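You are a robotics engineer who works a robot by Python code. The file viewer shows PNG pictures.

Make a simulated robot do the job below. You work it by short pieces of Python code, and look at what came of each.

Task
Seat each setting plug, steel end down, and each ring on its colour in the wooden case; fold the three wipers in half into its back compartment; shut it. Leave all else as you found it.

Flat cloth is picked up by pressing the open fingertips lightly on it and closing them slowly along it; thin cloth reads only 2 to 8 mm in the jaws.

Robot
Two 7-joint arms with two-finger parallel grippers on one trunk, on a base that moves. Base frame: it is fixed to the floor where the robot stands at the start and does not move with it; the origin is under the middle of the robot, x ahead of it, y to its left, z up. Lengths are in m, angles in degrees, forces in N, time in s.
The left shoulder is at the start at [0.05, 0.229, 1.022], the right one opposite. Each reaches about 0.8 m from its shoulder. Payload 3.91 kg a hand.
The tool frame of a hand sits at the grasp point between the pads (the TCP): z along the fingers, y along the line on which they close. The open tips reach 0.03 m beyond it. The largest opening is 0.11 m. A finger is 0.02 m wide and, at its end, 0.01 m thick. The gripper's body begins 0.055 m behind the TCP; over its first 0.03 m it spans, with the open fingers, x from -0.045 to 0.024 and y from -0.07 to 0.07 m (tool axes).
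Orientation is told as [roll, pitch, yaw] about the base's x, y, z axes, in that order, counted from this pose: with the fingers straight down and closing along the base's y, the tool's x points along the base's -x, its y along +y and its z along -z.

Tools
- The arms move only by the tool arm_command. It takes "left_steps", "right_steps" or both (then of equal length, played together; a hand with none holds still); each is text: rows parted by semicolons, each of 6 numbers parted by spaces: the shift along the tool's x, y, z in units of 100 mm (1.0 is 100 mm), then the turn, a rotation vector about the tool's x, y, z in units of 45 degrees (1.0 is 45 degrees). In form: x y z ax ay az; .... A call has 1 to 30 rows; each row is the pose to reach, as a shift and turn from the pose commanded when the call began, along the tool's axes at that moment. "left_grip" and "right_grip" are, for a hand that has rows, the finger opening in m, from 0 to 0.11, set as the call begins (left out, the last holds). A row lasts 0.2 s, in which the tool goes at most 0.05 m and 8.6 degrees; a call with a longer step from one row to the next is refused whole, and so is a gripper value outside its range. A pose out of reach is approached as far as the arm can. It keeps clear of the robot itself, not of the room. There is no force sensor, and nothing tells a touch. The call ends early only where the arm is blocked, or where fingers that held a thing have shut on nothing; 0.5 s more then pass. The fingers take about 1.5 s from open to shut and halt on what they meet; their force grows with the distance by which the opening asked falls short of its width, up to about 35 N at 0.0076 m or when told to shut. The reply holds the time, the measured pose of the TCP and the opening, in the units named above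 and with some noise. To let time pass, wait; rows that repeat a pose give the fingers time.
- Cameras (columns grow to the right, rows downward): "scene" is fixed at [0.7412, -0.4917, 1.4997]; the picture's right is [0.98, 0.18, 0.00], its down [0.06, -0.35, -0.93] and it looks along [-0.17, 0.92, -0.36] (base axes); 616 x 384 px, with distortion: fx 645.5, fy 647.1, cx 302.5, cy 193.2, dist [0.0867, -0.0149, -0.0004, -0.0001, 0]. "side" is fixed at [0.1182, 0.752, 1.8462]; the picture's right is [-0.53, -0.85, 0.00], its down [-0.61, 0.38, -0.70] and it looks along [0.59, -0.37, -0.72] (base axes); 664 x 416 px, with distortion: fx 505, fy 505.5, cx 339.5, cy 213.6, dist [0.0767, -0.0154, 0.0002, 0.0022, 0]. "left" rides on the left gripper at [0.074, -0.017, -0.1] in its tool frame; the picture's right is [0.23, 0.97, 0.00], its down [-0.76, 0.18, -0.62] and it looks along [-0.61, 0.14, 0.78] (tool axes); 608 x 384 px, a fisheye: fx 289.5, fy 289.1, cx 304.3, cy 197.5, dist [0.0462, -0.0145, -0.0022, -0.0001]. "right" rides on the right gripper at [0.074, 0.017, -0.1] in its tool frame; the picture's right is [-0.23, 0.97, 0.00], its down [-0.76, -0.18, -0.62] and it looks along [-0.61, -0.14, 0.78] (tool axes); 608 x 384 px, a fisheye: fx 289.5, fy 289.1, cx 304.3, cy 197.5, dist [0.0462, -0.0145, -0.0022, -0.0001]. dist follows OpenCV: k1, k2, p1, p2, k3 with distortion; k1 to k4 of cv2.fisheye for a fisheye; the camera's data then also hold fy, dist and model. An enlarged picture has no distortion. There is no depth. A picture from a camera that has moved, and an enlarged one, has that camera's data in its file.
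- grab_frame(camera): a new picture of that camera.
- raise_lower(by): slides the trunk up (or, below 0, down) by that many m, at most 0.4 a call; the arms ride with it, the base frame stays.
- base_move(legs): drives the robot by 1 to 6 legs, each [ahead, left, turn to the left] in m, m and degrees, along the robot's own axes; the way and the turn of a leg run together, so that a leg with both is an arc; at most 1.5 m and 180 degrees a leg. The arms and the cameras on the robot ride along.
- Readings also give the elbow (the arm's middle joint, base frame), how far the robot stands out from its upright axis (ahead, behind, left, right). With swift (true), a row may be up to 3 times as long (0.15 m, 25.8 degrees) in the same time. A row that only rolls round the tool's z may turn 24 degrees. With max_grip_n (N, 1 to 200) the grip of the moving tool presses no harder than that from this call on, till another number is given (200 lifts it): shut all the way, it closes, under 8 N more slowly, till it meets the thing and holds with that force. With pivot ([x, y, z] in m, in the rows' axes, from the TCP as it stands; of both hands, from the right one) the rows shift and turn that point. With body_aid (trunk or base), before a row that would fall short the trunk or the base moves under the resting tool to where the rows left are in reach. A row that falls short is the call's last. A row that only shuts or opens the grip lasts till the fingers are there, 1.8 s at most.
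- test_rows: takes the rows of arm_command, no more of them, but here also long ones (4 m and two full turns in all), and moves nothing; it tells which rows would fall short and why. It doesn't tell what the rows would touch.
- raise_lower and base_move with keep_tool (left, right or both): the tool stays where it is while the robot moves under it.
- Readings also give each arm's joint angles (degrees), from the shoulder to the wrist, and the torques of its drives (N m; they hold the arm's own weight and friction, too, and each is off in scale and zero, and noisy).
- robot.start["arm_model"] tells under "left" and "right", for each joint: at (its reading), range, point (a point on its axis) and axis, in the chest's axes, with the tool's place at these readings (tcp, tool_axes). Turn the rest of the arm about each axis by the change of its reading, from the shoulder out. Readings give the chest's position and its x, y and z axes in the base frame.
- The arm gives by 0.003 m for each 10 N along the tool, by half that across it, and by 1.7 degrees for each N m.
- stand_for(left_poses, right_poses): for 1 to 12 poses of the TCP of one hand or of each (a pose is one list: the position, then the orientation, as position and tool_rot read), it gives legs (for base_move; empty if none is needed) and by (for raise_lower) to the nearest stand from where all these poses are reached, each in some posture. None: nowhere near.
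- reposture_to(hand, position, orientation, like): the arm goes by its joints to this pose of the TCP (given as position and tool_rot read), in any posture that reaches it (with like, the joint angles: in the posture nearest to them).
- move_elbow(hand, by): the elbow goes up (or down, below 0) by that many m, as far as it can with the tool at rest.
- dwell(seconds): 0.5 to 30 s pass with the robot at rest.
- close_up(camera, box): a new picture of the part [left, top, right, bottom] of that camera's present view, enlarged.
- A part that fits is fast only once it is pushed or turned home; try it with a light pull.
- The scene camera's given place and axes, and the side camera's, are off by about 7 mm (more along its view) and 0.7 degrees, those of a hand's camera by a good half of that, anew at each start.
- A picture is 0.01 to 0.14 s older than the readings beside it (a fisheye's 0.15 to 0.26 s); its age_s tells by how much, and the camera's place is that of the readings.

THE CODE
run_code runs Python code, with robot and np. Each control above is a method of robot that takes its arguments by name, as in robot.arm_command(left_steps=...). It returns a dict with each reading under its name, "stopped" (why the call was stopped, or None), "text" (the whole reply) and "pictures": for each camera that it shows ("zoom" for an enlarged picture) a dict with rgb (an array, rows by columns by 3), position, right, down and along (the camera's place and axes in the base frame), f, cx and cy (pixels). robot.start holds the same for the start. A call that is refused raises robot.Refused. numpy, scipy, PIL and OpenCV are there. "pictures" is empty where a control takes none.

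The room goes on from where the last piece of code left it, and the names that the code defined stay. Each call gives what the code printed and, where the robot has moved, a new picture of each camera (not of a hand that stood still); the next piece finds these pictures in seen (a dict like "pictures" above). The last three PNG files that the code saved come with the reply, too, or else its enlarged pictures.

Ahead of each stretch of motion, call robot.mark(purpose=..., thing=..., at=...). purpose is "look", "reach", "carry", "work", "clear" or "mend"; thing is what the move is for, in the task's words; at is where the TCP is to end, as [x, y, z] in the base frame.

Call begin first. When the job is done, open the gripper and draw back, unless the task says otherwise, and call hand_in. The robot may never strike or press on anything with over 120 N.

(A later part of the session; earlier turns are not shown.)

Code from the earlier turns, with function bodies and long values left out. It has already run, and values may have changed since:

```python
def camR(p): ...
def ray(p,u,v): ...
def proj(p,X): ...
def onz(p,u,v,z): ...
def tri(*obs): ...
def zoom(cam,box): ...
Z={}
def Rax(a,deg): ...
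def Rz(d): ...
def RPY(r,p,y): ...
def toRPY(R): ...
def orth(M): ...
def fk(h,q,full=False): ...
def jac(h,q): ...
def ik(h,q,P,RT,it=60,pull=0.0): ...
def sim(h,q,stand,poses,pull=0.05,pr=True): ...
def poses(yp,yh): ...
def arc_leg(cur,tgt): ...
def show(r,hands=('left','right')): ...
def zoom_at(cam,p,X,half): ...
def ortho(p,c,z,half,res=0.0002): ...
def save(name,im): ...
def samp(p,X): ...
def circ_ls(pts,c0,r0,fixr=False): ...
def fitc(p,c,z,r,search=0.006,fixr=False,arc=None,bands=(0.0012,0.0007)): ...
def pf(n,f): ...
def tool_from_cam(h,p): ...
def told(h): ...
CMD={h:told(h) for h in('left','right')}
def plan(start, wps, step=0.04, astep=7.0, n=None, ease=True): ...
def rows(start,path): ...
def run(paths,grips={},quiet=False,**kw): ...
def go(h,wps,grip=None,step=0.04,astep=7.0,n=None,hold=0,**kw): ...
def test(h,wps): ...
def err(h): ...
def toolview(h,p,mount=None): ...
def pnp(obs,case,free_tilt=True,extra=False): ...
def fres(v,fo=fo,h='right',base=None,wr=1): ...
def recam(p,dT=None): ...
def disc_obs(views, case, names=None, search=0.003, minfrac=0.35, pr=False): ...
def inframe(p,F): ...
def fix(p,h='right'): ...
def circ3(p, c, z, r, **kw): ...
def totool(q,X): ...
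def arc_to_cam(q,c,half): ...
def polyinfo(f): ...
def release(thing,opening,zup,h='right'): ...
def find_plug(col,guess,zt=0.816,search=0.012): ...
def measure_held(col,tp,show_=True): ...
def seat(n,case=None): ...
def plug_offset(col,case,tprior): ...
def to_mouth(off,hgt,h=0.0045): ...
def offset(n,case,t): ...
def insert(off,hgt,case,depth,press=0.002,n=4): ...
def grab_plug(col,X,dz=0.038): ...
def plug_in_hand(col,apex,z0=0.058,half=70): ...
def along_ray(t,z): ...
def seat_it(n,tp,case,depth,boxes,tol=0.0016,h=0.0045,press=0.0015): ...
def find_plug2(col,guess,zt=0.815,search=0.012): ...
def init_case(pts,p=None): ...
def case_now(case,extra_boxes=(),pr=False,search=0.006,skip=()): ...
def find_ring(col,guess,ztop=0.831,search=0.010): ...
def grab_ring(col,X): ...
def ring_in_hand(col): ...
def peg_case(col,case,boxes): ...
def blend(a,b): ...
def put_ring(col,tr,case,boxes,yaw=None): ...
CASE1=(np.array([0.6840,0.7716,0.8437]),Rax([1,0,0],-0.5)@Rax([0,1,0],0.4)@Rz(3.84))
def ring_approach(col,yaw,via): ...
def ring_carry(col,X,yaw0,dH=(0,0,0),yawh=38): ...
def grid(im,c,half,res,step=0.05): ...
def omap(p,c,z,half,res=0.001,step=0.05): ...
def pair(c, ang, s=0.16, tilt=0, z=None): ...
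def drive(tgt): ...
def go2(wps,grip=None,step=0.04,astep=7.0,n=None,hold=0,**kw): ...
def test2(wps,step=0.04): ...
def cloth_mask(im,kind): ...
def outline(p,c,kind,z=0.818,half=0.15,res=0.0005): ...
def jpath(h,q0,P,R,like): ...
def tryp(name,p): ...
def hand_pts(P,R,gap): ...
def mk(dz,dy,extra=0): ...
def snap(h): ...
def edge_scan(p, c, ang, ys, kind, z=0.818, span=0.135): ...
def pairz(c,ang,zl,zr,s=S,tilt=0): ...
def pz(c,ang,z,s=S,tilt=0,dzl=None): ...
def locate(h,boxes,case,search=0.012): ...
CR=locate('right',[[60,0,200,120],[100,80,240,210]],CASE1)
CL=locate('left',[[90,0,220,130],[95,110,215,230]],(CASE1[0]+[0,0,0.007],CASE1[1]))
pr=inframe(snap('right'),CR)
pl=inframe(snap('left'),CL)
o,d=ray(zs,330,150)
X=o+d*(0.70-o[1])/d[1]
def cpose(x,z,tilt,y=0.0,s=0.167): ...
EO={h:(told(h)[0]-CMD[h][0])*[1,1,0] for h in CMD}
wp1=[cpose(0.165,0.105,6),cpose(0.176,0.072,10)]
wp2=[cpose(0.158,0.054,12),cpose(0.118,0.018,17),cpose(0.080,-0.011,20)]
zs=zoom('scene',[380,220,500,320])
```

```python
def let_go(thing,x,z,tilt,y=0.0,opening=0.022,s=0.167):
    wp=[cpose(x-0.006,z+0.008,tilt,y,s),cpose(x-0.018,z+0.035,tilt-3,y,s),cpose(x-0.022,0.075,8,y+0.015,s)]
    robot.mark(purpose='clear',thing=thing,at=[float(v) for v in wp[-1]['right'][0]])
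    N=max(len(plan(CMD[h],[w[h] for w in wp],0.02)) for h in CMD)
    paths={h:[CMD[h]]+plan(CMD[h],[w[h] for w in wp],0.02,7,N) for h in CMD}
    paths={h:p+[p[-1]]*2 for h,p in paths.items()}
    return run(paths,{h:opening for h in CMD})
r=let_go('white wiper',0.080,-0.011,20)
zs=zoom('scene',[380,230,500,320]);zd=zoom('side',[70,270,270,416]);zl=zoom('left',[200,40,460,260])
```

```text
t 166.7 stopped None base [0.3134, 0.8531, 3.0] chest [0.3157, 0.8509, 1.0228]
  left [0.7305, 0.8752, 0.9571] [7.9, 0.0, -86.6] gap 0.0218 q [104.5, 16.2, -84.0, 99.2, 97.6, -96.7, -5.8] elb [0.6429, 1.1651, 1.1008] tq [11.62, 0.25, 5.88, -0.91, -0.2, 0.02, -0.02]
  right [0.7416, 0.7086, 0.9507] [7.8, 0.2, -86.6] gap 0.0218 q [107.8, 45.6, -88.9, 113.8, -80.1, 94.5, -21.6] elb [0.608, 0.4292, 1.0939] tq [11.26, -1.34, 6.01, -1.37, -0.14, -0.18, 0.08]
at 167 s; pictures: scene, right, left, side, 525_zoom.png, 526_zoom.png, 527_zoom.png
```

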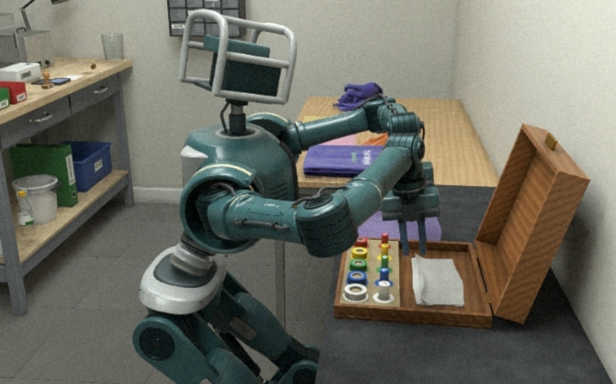

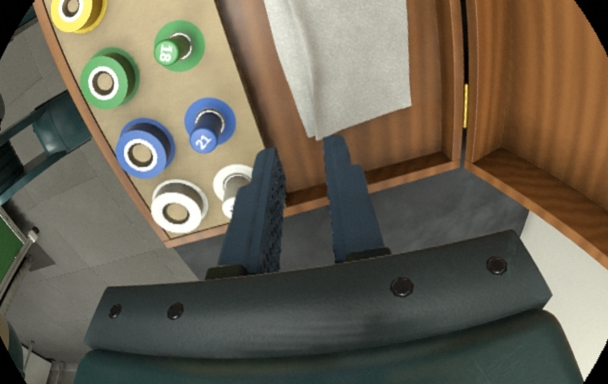

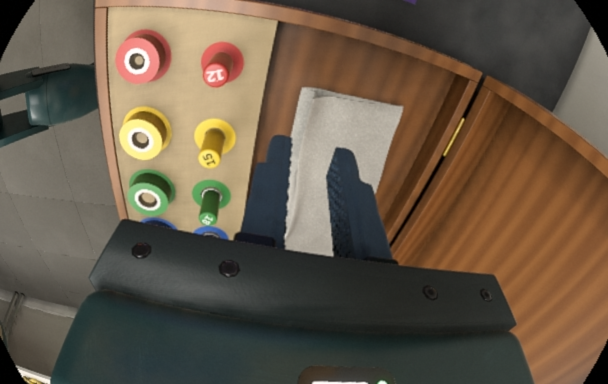

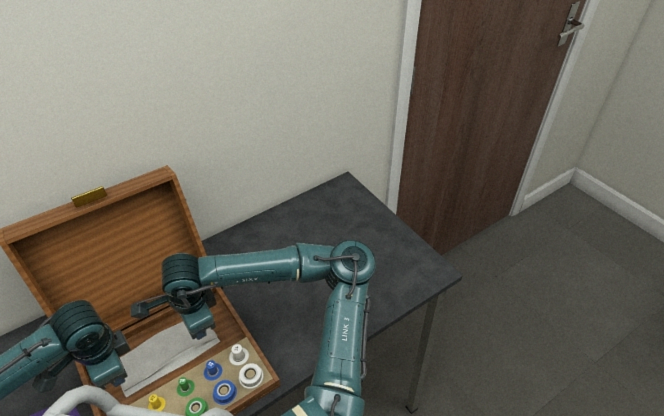

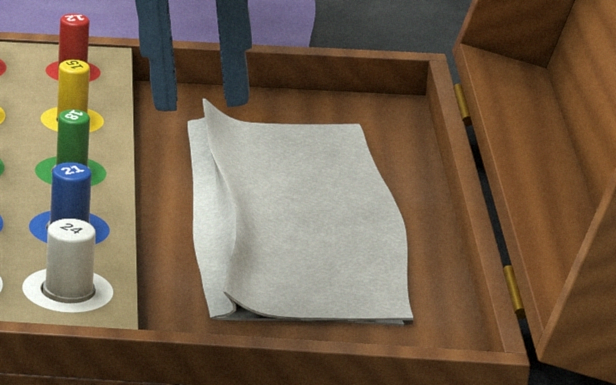

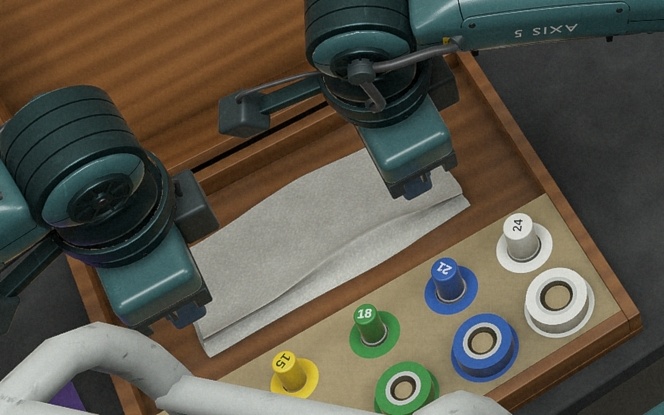

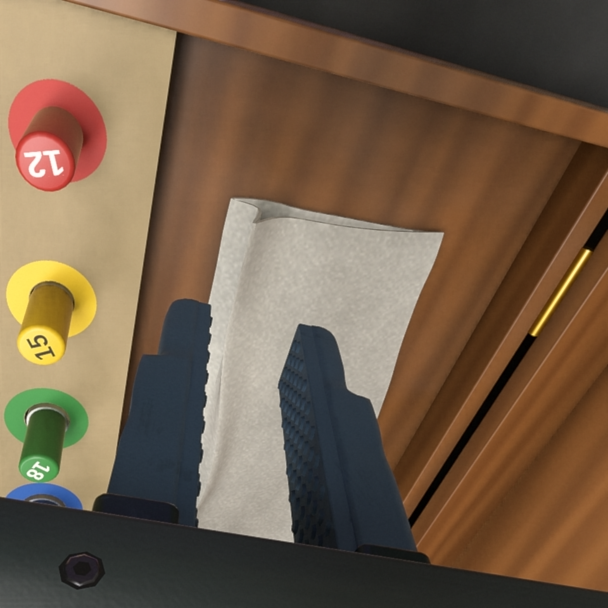

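```python
pr=inframe(snap('right'),CR);pl=inframe(snap('left'),CL)
save('b',np.hstack([omap(pl,(0.11,0.06),-0.017,(0.10,0.10),0.0004),omap(pr,(0.11,-0.06),-0.017,(0.10,0.10),0.0004)]))
Z['purple']=Z['sc_cl']
for nm,c in(('purple',(0.705,1.075)),('grey',(0.692,1.30))):
    e=edge_scan(Z['sc_cl'],c,2.7,np.arange(-0.07,0.091,0.02),nm,z=0.8175);print(nm,np.c_[e,e[:,1:].mean(1),e[:,2]-e[:,1]])
cp=np.array([0.699,1.074]);ap=2.8;OPEN=0.036
wp=[pz((0.722,0.96),3.2,0.925),pz(cp+[0.002,-0.008],ap,0.88),pz(cp,ap,0.831)]
test2(wp+[pz(cp,ap,0.816)])
robot.mark(purpose='reach',thing='purple wiper',at=[float(x) for x in pz(cp,ap,0.819)['right'][0]])
r=go2(wp,step=0.035,hold=3,grip=OPEN);err('left');err('right')
def look_cloth(c,a,kind,zl,zr):
    pl,pr=snap('left'),snap('right')
    for h,p,ys,z in(('left',pl,np.arange(0.05,0.101,0.01),zl),('right',pr,np.arange(-0.09,-0.039,0.01),zr)):
        e=edge_scan(p,c,a,ys,kind,z=z,span=0.12);print(h,'tool at',Rz(a).T@(p['tool'][0]-np.r_[c,0]));print(np.c_[e,e[:,1:].mean(1),e[:,2]-e[:,1]])
    save('a',np.hstack([omap(pl,c,zl,(0.15,0.15),0.0005),omap(pr,c,zr,(0.15,0.15),0.0005)]))
look_cloth(cp,ap,'purple',0.826,0.819)
```

```text
purple [[-0.07   -0.1002  0.1054  0.0026  0.2056]
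 [-0.05   -0.099   0.1086  0.0048  0.2076]
 [-0.03   -0.0994  0.1114  0.006   0.2108]
 [-0.01   -0.1002  0.1126  0.0062  0.2128]
 [ 0.01   -0.1002  0.1118  0.0058  0.212 ]
 [ 0.03   -0.0998  0.1098  0.005   0.2096]
 [ 0.05   -0.0986  0.1078  0.0046  0.2064]
 [ 0.07   -0.099   0.1066  0.0038  0.2056]
 [ 0.09   -0.101   0.1062  0.0026  0.2072]]
grey [[-0.07   -0.1018  0.1034  0.0008  0.2052]
 [-0.05   -0.1002  0.1062  0.003   0.2064]
 [-0.03   -0.1002  0.109   0.0044  0.2092]
 [-0.01   -0.101   0.111   0.005   0.212 ]
 [ 0.01   -0.1014  0.111   0.0048  0.2124]
 [ 0.03   -0.101   0.109   0.004   0.21  ]
 [ 0.05   -0.0998  0.107   0.0036  0.2068]
 [ 0.07   -0.0998  0.1054  0.0028  0.2052]
 [ 0.09   -0.1014  0.1046  0.0016  0.206 ]]
every row is in reach
t 169.6 stopped None base [0.3134, 0.8531, 3.0] chest [0.3157, 0.851, 1.0231]
  left [0.6956, 1.1574, 0.8693] [0.0, 0.1, -87.1] gap 0.0357 q [92.5, 66.5, -85.9, 117.2, 93.7, -95.3, -39.2] elb [0.4811, 1.366, 1.031] tq [9.33, -0.97, 5.88, -0.05, 0.06, -0.06, -0.02]
  right [0.7036, 0.9911, 0.8616] [-0.1, 0.0, -87.3] gap 0.0357 q [99.4, -5.9, -95.2, 80.6, -79.6, 85.5, -4.1] elb [0.6769, 0.6921, 1.0723] tq [13.83, 0.61, 6.63, -0.88, 0.07, -0.02, 0.02]
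  told-cmd mm [-2.34 -0.34  0.5 ] deg [0.07 0.04 0.1 ] rpy [ -0.03   0.07 -87.1 ]
  told-cmd mm [-0.28  1.94  0.73] deg [ 0.    0.15 -0.08] rpy [ -0.15   0.01 -87.28]
left tool at [-0.0009  0.083   0.8695]
[[ 0.05   -0.1012  0.106   0.0024  0.2072]
 [ 0.06   -0.1008  0.1052  0.0022  0.206 ]
 [ 0.07   -0.1008  0.1048  0.002   0.2056]
 [ 0.08   -0.1012  0.1052  0.002   0.2064]
 [ 0.09   -0.102   0.1052  0.0016  0.2072]
 [ 0.1    -0.1036  0.1048  0.0006  0.2084]]
right tool at [ 0.0002 -0.0821  0.8617]
[[-0.09   -0.1036  0.104   0.0002  0.2076]
 [-0.08   -0.102   0.1048  0.0014  0.2068]
 [-0.07   -0.1008  0.106   0.0026  0.2068]
 [-0.06   -0.1004  0.1068  0.0032  0.2072]
 [-0.05   -0.1     0.1072  0.0036  0.2072]
 [-0.04   -0.1     0.1088  0.0044  0.2088]]
at 170 s; pictures: scene, right, left, side, b.png, a.png
```

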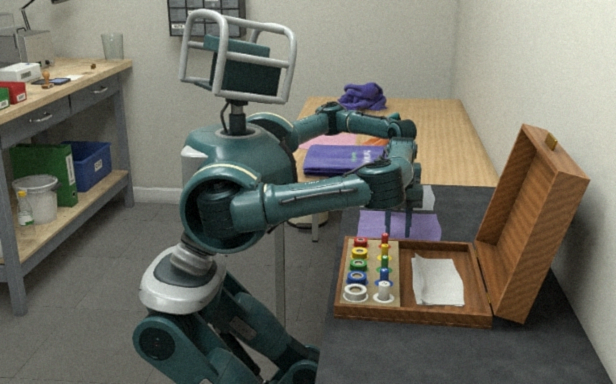

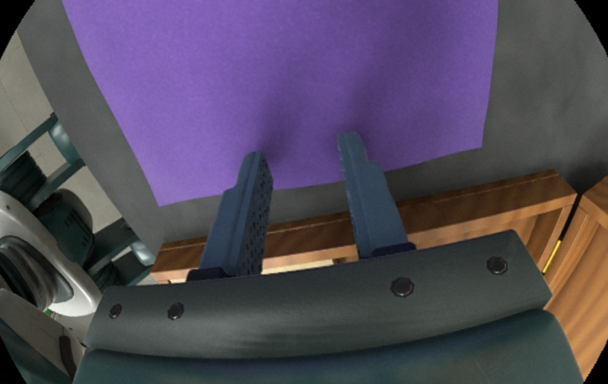

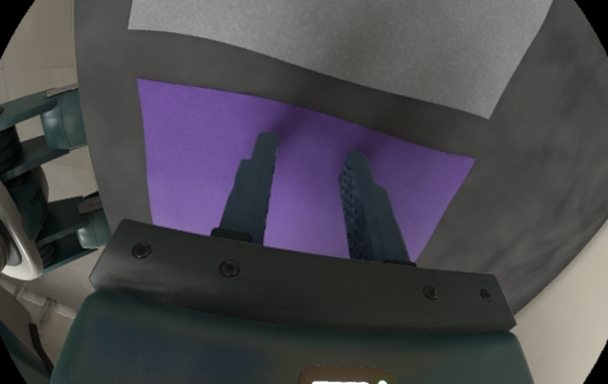

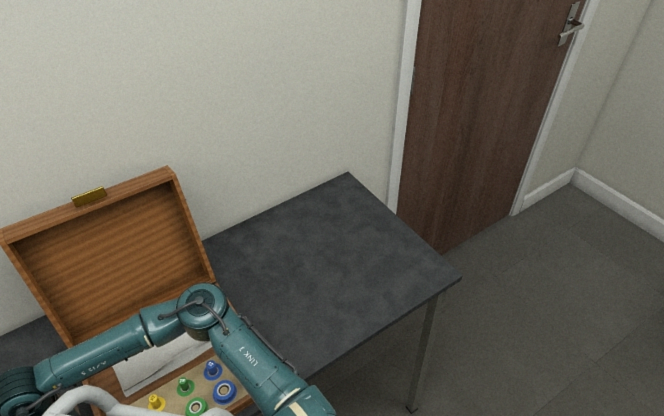

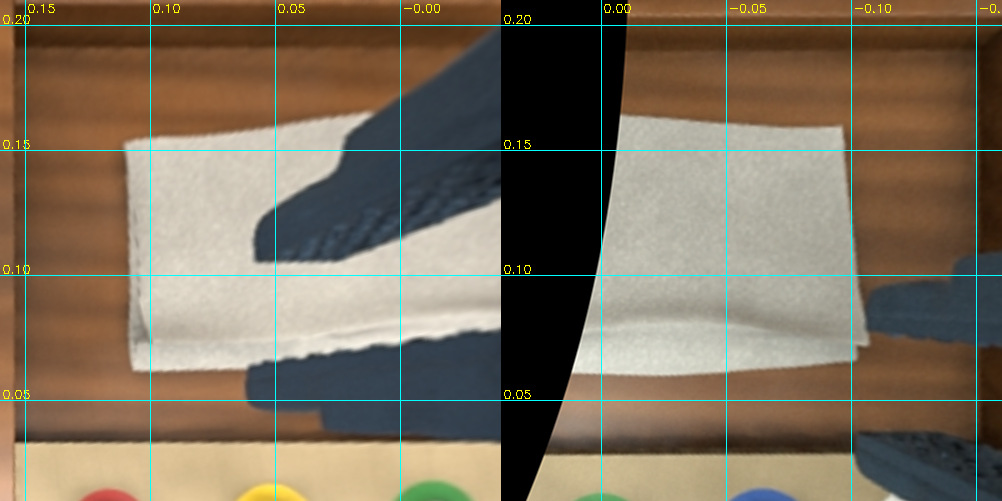

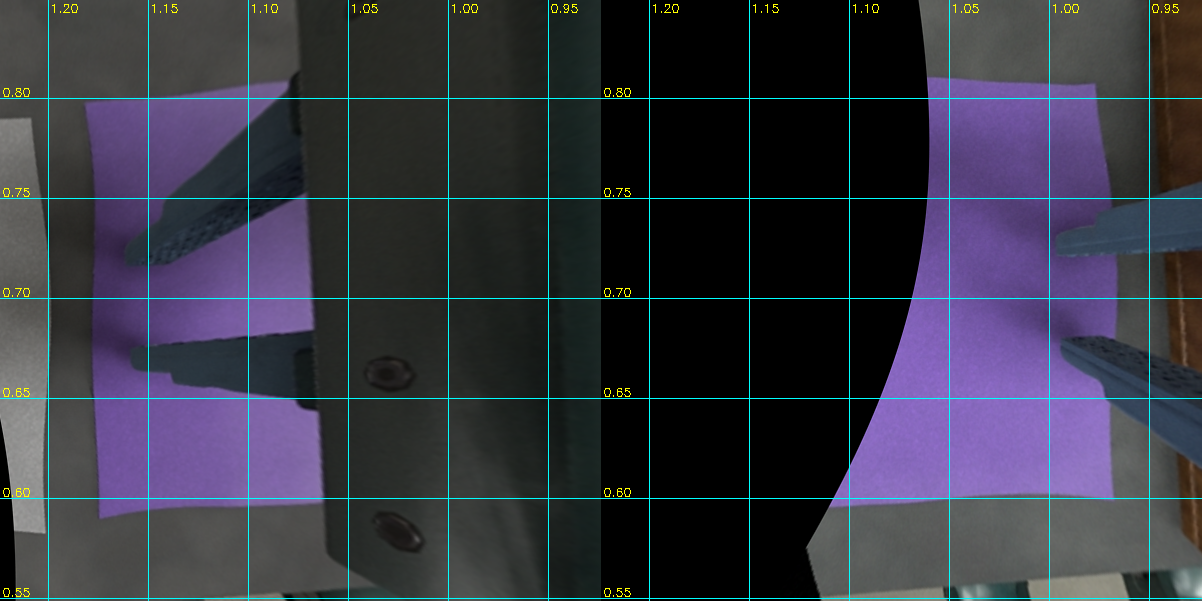

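```python
def press_at(c,a,zl,zr,dl=(0,0),dr=(0,0)):
    w=pairz(c,a,zl,zr)
    for h,d in(('left',dl),('right',dr)): w[h]=(w[h][0]+Rz(a)@np.r_[d,0],w[h][1])
    return w
def defl(): 
    d={h:told(h)[0][2]-CMD[h][0][2] for h in CMD};print('gives mm',{h:round(v*1000,2) for h,v in d.items()});return d
dl,dr=(0.003,0),(0.0017,0)
r=go2([press_at(cp,ap,0.832,0.825,dl,dr),press_at(cp,ap,0.8238,0.8172,dl,dr)],n=3,hold=1);d=defl()
if min(d.values())>0.0012:
    robot.mark(purpose='work',thing='purple wiper',at=[float(x) for x in CMD['right'][0]])
    w=press_at(cp,ap,0.8238+d['left']-0.0028,0.8172+d['right']-0.0028,dl,dr)
    r=go2([w],n=1,hold=1,grip=0.0,max_grip_n=7);defl()
zl=zoom('left',[230,80,390,240]);zr=zoom('right',[220,70,390,240]);save('a',np.hstack([zl['rgb'],zr['rgb']]))
```

```text
t 170.6 stopped None base [0.3134, 0.8531, 3.0] chest [0.3154, 0.8508, 1.0233]
  left [0.6986, 1.1576, 0.8559] [0.1, 0.1, -87.1] gap 0.0357 q [90.7, 66.3, -86.6, 116.8, 92.0, -93.5, -39.5] elb [0.4819, 1.365, 1.026] tq [7.78, 0.03, 4.95, 0.51, 0.02, 0.11, 0.0]
  right [0.7052, 0.9911, 0.8486] [0.0, 0.1, -87.3] gap 0.0357 q [98.2, -6.0, -96.3, 80.4, -80.7, 84.3, -4.2] elb [0.6779, 0.693, 1.0649] tq [12.78, -0.53, 6.06, -0.89, 0.23, -0.01, 0.07]
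gives mm {'left': np.float64(2.22), 'right': np.float64(1.56)}
t 171.7 stopped None base [0.3134, 0.8531, 3.0] chest [0.3154, 0.8507, 1.0232]
  left [0.6986, 1.1573, 0.8559] [0.2, 0.2, -87.0] gap 0.0224 q [90.7, 66.3, -86.5, 116.9, 91.8, -93.6, -39.3] elb [0.4819, 1.365, 1.026] tq [6.89, -1.0, 4.59, 0.06, 0.15, 0.0, -0.11]
  right [0.7047, 0.9913, 0.8484] [0.0, 0.1, -87.2] gap 0.0252 q [98.2, -6.1, -96.3, 80.5, -80.7, 84.3, -4.2] elb [0.6779, 0.693, 1.0649] tq [11.88, 0.13, 5.32, -0.02, 0.09, -0.17, 0.09]
gives mm {'left': np.float64(2.81), 'right': np.float64(2.5)}
at 172 s; pictures: scene, right, left, side, a.png
```

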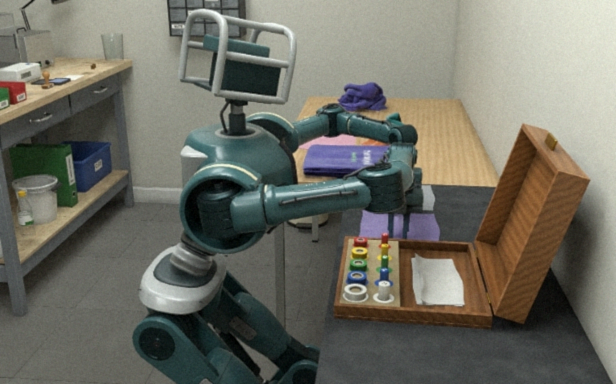

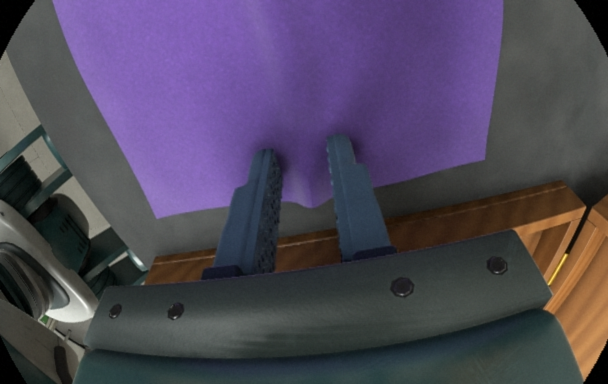

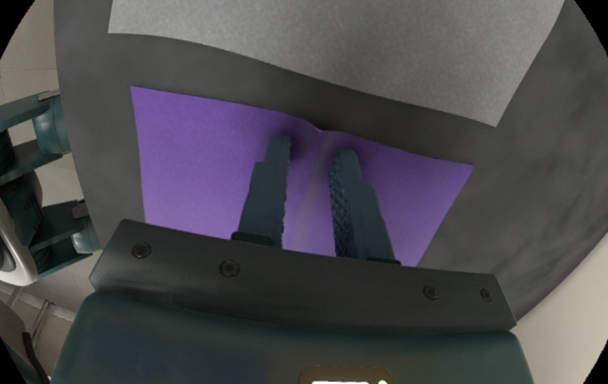

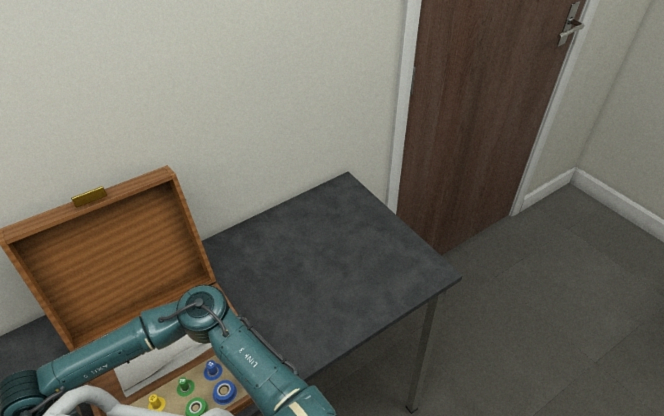

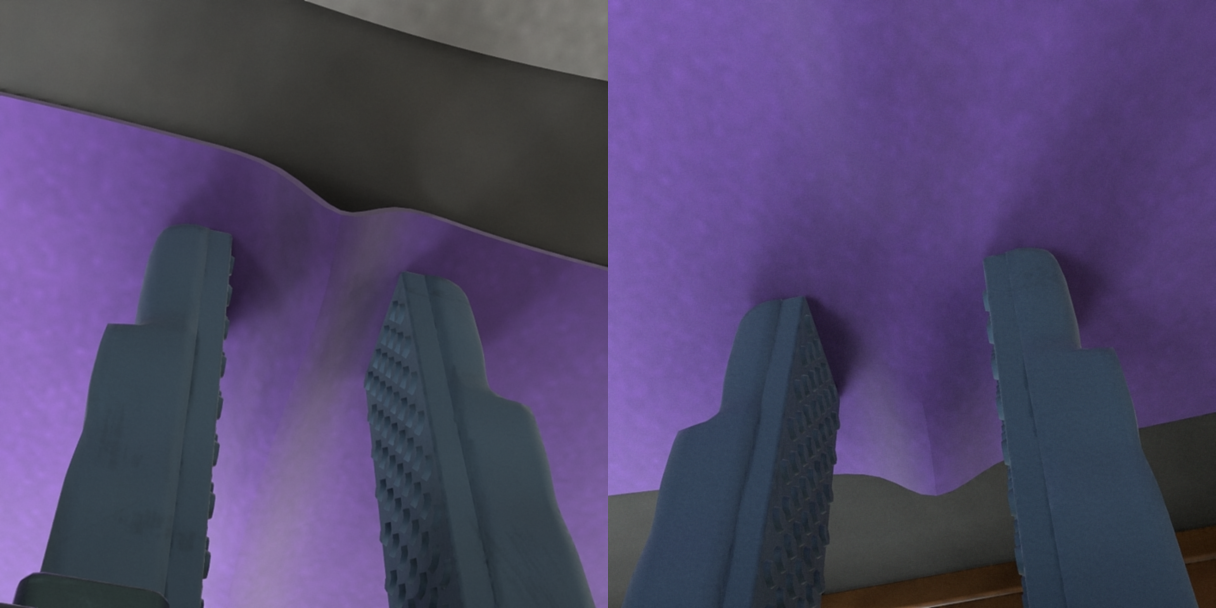

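```python
r=run({h:[CMD[h]] for h in CMD},{h:0.0 for h in CMD});defl()
zl=zoom('left',[230,80,390,240]);zr=zoom('right',[220,70,390,240]);save('a',np.hstack([zl['rgb'],zr['rgb']]))
look=edge_scan(snap('left'),cp,ap,[0.09,0.1],'purple',z=0.826,span=0.12);print(look);print(edge_scan(snap('right'),cp,ap,[-0.08,-0.06],'purple',z=0.819,span=0.12))
```

```text
t 173.0 stopped None base [0.3134, 0.8532, 3.0] chest [0.3153, 0.8508, 1.0231]
  left [0.6993, 1.1568, 0.8559] [0.2, 0.3, -87.0] gap 0.0027 q [90.6, 66.0, -86.4, 116.7, 91.8, -93.7, -39.3] elb [0.4829, 1.364, 1.026] tq [6.99, 0.15, 4.71, 0.58, 0.01, 0.0, 0.0]
  right [0.7048, 0.9914, 0.8484] [0.1, 0.2, -87.1] gap 0.0054 q [98.2, -6.0, -96.3, 80.5, -80.7, 84.2, -4.3] elb [0.6779, 0.693, 1.0649] tq [11.81, 0.75, 4.98, -0.26, -0.09, 0.02, 0.09]
gives mm {'left': np.float64(2.6), 'right': np.float64(2.56)}
[[ 0.09   -0.086   0.0912]
 [ 0.1    -0.0872  0.0908]]
[[-0.08   -0.0876  0.0924]
 [-0.06   -0.086   0.0944]]
at 173 s; pictures: scene, right, left, side, a.png
```

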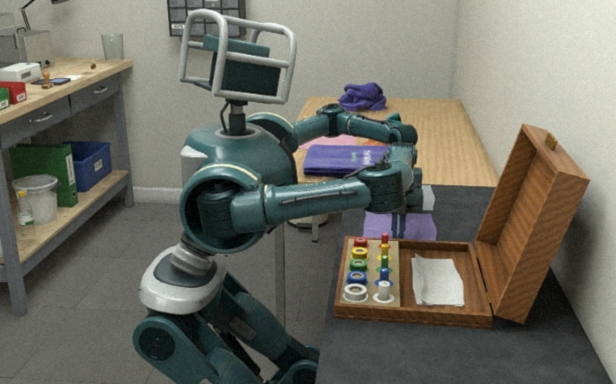

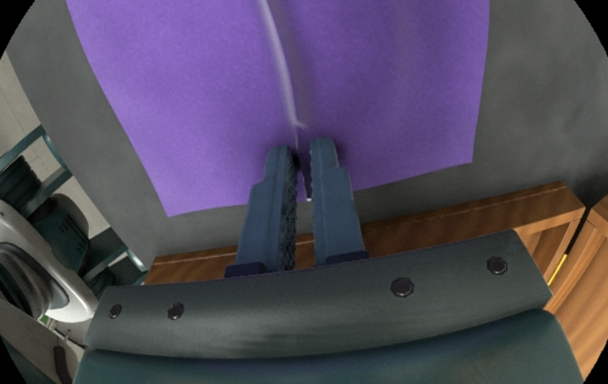

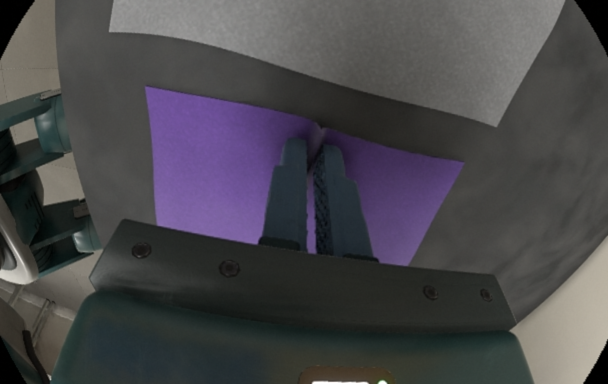

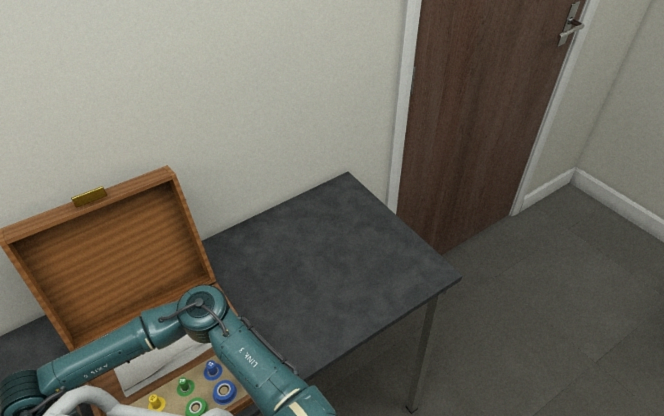

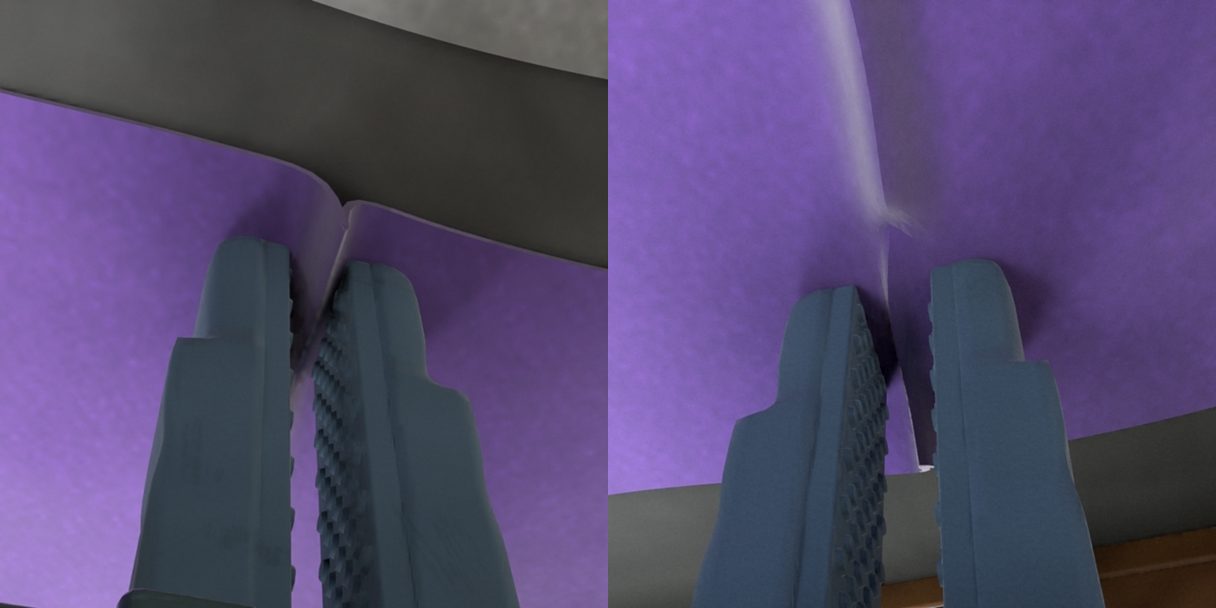

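```python
robot.mark(purpose='carry',thing='purple wiper',at=[0.77,0.70,0.865])
def lift2(wp,step=0.02,pre=3,hold=1):
    N=max(len(plan(CMD[h],[w[h] for w in wp],step)) for h in CMD)
    paths={h:[CMD[h]]*pre+plan(CMD[h],[w[h] for w in wp],step,7,N) for h in CMD}
    paths={h:p+[p[-1]]*hold for h,p in paths.items()}
    print(robot.test_rows(**{h+'_steps':rows(CMD[h],p) for h,p in paths.items()})['text'])
    return run(paths,{h:0.0 for h in CMD},max_grip_n=12)
r=lift2([press_at(cp,ap,0.92,0.912,dl,dr),press_at(cp+[0.012,-0.008],ap,0.983,0.975,dl,dr)])
zs=zoom('scene',[340,150,520,290])
```

```text
every row is in reach
t 176.2 stopped None base [0.3134, 0.8531, 3.0] chest [0.3157, 0.8509, 1.0228]
  left [0.7115, 1.1496, 1.014] [-0.3, 0.3, -87.1] gap 0.0027 q [112.6, 57.5, -84.9, 103.9, 108.6, -110.5, -39.8] elb [0.509, 1.3411, 1.095] tq [9.63, -2.21, 5.19, -1.03, -0.05, -0.05, -0.08]
  right [0.7172, 0.9829, 1.0058] [0.2, 0.2, -87.2] gap 0.0024 q [111.8, -6.2, -84.6, 70.3, -70.5, 99.5, -10.6] elb [0.6581, 0.6931, 1.138] tq [13.54, 1.84, 5.84, -1.69, 0.08, 0.21, 0.1]
at 176 s; pictures: scene, right, left, side, 557_zoom.png
```

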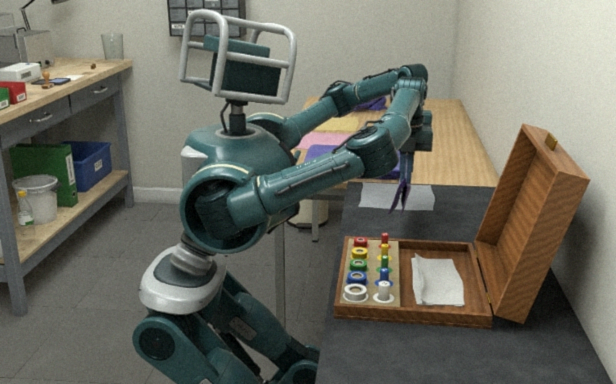

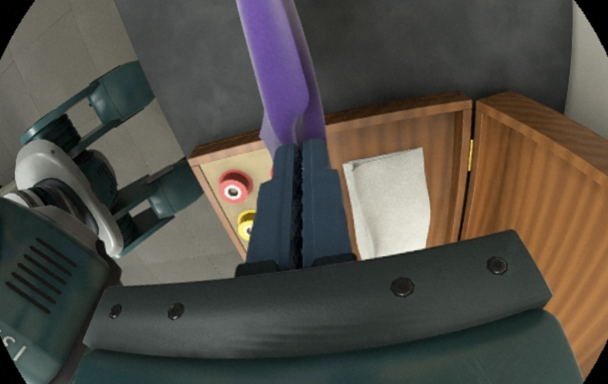

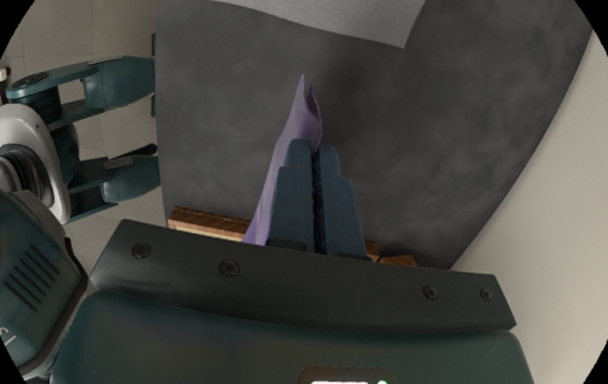

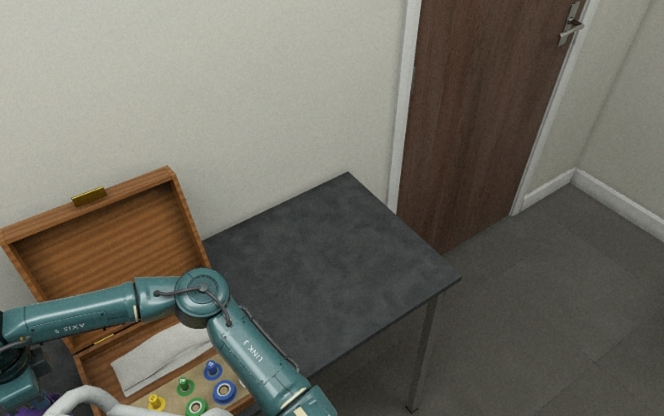

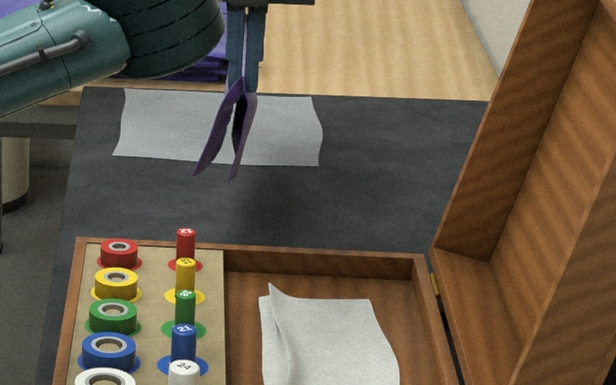

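```python
wp=[cpose(0.10,0.132,5,y=0.17),cpose(0.165,0.115,14,y=0.015),cpose(0.180,0.092,17,y=0.0)]
test2(wp,0.03)
r=go2(wp,step=0.03,hold=3);err('left');err('right')
zs=zoom('scene',[400,210,520,320]);zl=zoom('left',[220,30,420,230])
```

```text
every row is in reach
t 181.2 stopped None base [0.3134, 0.8531, 3.0] chest [0.3158, 0.8509, 1.0228]
  left [0.8481, 0.8664, 0.9722] [16.9, 0.1, -86.5] gap 0.0027 q [108.9, 8.3, -92.7, 75.0, 92.5, -88.4, -22.9] elb [0.6449, 1.123, 1.122] tq [14.34, 1.72, 5.6, -1.5, -0.27, -0.12, -0.08]
  right [0.8596, 0.7008, 0.9656] [17.0, -0.2, -86.6] gap 0.0024 q [106.4, 38.9, -90.3, 92.6, -90.5, 89.4, -36.7] elb [0.6301, 0.4589, 1.0941] tq [14.58, -1.85, 6.6, -1.27, -0.32, 0.02, 0.1]
  told-cmd mm [-2.34 -0.97 -0.77] deg [ 0.04  0.17 -0.  ] rpy [ 16.83   0.05 -86.5 ]
  told-cmd mm [-0.39  1.55  0.62] deg [-0.22  0.09 -0.09] rpy [ 16.9   -0.21 -86.59]
at 182 s; pictures: scene, right, left, side, 563_zoom.png, 564_zoom.png
```

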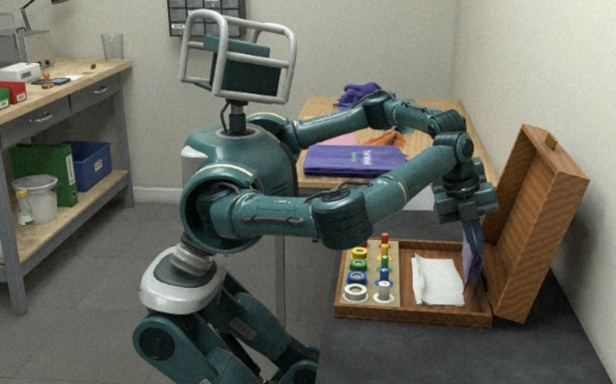

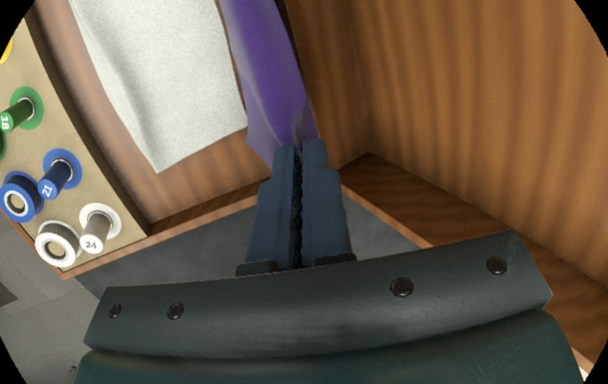

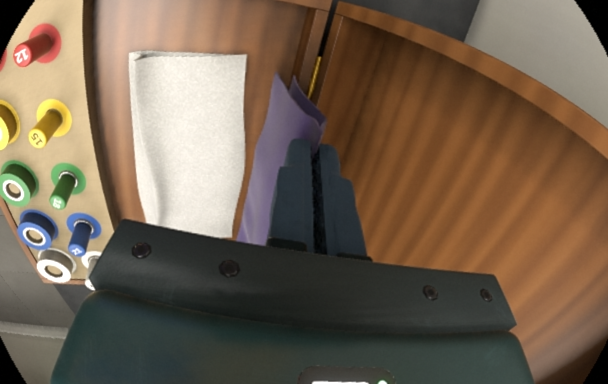

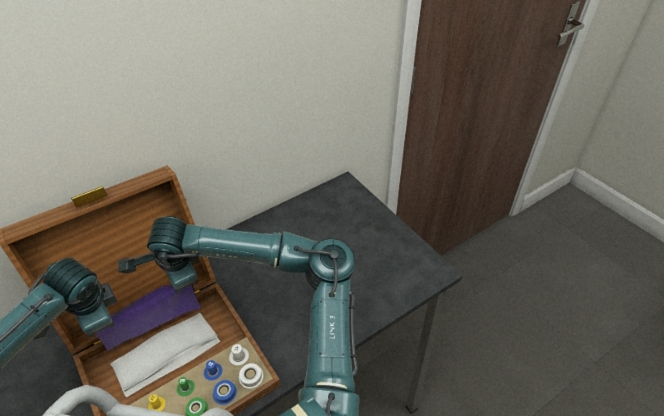

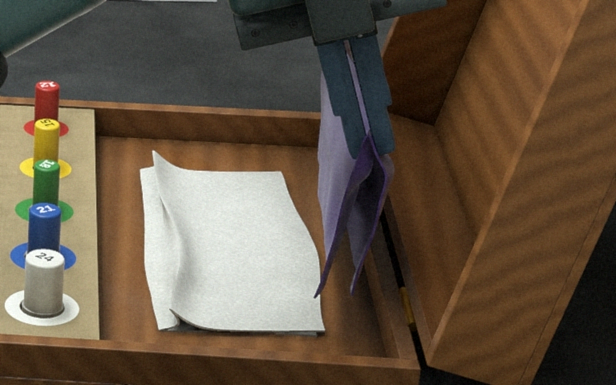

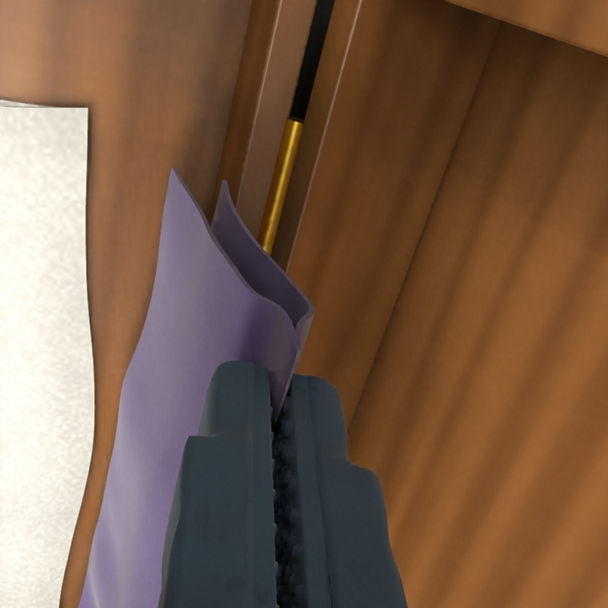

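```python
wp=[cpose(0.190,0.078,17),cpose(0.180,0.069,17),cpose(0.155,0.062,17),cpose(0.122,0.040,18),cpose(0.094,0.012,19),cpose(0.075,-0.006,20)]
test2(wp,0.02)
robot.mark(purpose='work',thing='purple wiper',at=[float(x) for x in wp[-1]['right'][0]])
r=go2(wp,step=0.013,hold=2);defl()
zs=zoom('scene',[380,220,500,320]);zl=zoom('left',[240,50,460,270]);zr=zoom('right',[200,0,460,220])
```

```text
every row is in reach
t 184.9 stopped None base [0.3134, 0.8531, 3.0] chest [0.3158, 0.851, 1.0232]
  left [0.7426, 0.8616, 0.8738] [19.8, 0.0, -86.4] gap 0.0027 q [103.6, 14.1, -98.3, 106.8, 81.4, -82.7, 4.3] elb [0.6478, 1.154, 1.092] tq [11.47, 0.37, 5.77, -1.07, -0.28, -0.3, -0.04]
  right [0.7528, 0.6947, 0.8676] [19.8, 0.2, -86.5] gap 0.0024 q [99.5, 51.7, -96.0, 124.7, -103.2, 81.8, -16.2] elb [0.5951, 0.4049, 1.0559] tq [10.47, -1.94, 6.16, -0.68, -0.34, 0.12, 0.11]
gives mm {'left': np.float64(-0.2), 'right': np.float64(0.6)}
at 185 s; pictures: scene, right, left, side, 570_zoom.png, 571_zoom.png, 572_zoom.png
```

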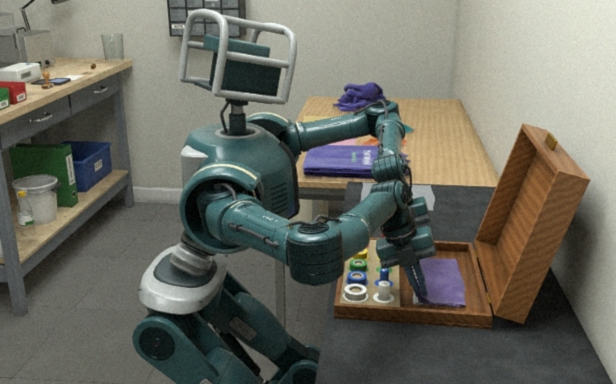

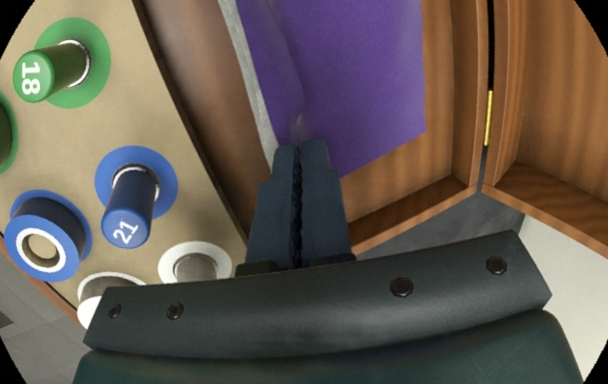

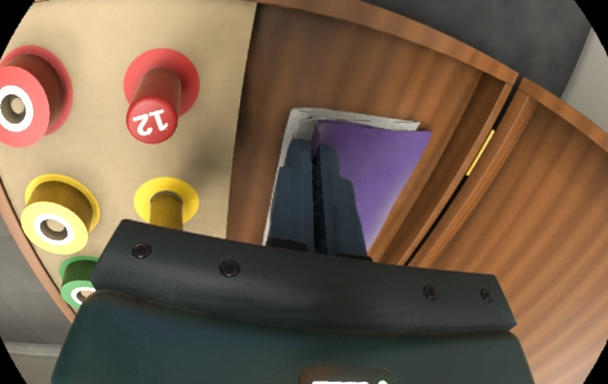

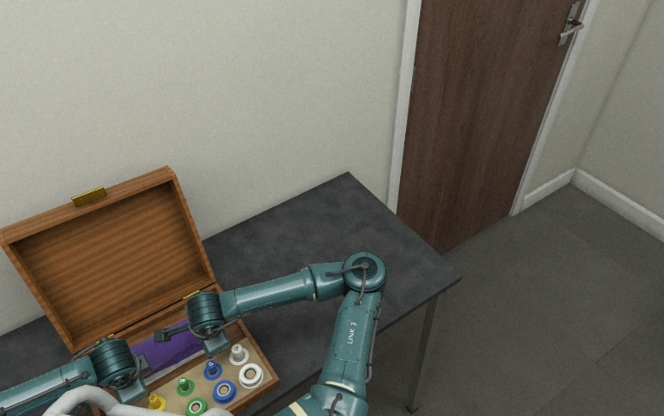

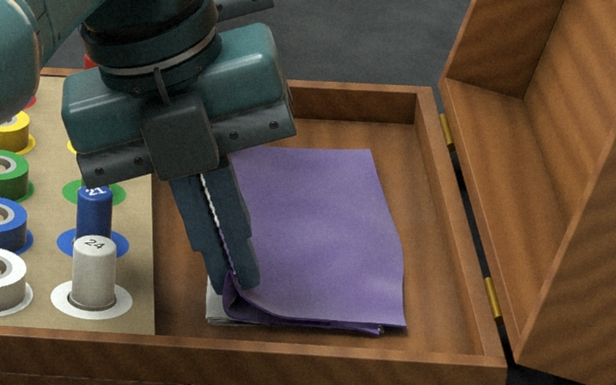

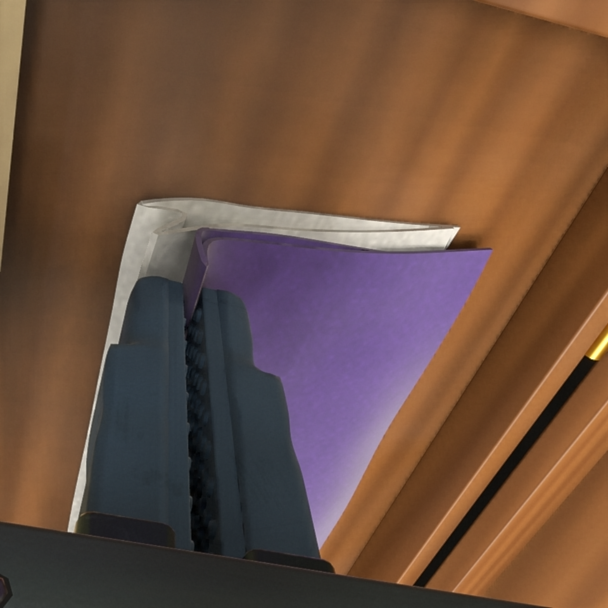

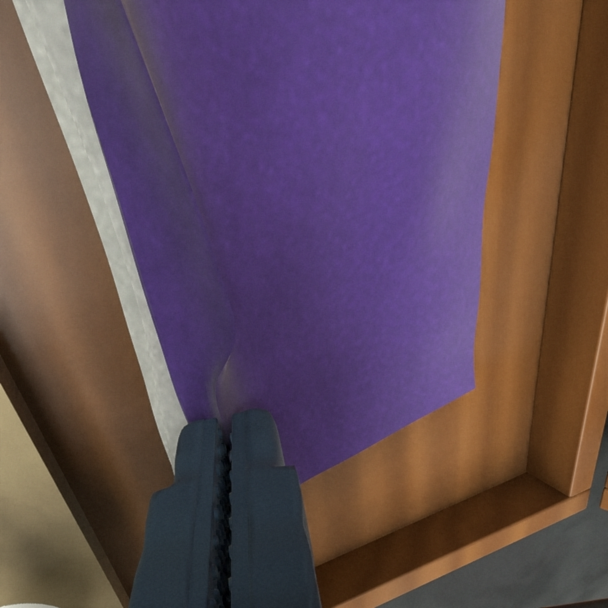

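```python
r=go2([cpose(0.067,-0.006,20)],n=2,quiet=True)
r=let_go('purple wiper',0.069,-0.006,20)
zs=zoom('scene',[380,230,500,320]);zd=zoom('side',[70,270,270,416])
pr=inframe(snap('right'),CR);pl=inframe(snap('left'),CL)
save('b',np.hstack([omap(pl,(0.11,0.06),-0.013,(0.10,0.10),0.0004),omap(pr,(0.11,-0.06),-0.013,(0.10,0.10),0.0004)]));save('a',zs['rgb']);save('c',zd['rgb'])
```

```text
t 188.1 stopped None base [0.3134, 0.8531, 3.0] chest [0.3158, 0.8509, 1.0235]
  left [0.7195, 0.8747, 0.9563] [7.7, -0.1, -86.5] gap 0.0218 q [108.0, 16.8, -87.6, 101.5, 100.8, -93.2, -4.3] elb [0.637, 1.168, 1.1181] tq [11.46, 0.21, 5.83, -1.2, -0.2, 0.04, -0.04]
  right [0.7305, 0.7079, 0.9509] [7.9, 0.0, -86.6] gap 0.0214 q [108.6, 46.3, -89.2, 116.3, -79.6, 94.3, -19.9] elb [0.605, 0.426, 1.0972] tq [10.95, -1.52, 6.09, -1.02, -0.17, -0.16, 0.12]
at 188 s; pictures: scene, right, left, side, b.png, a.png, c.png
```

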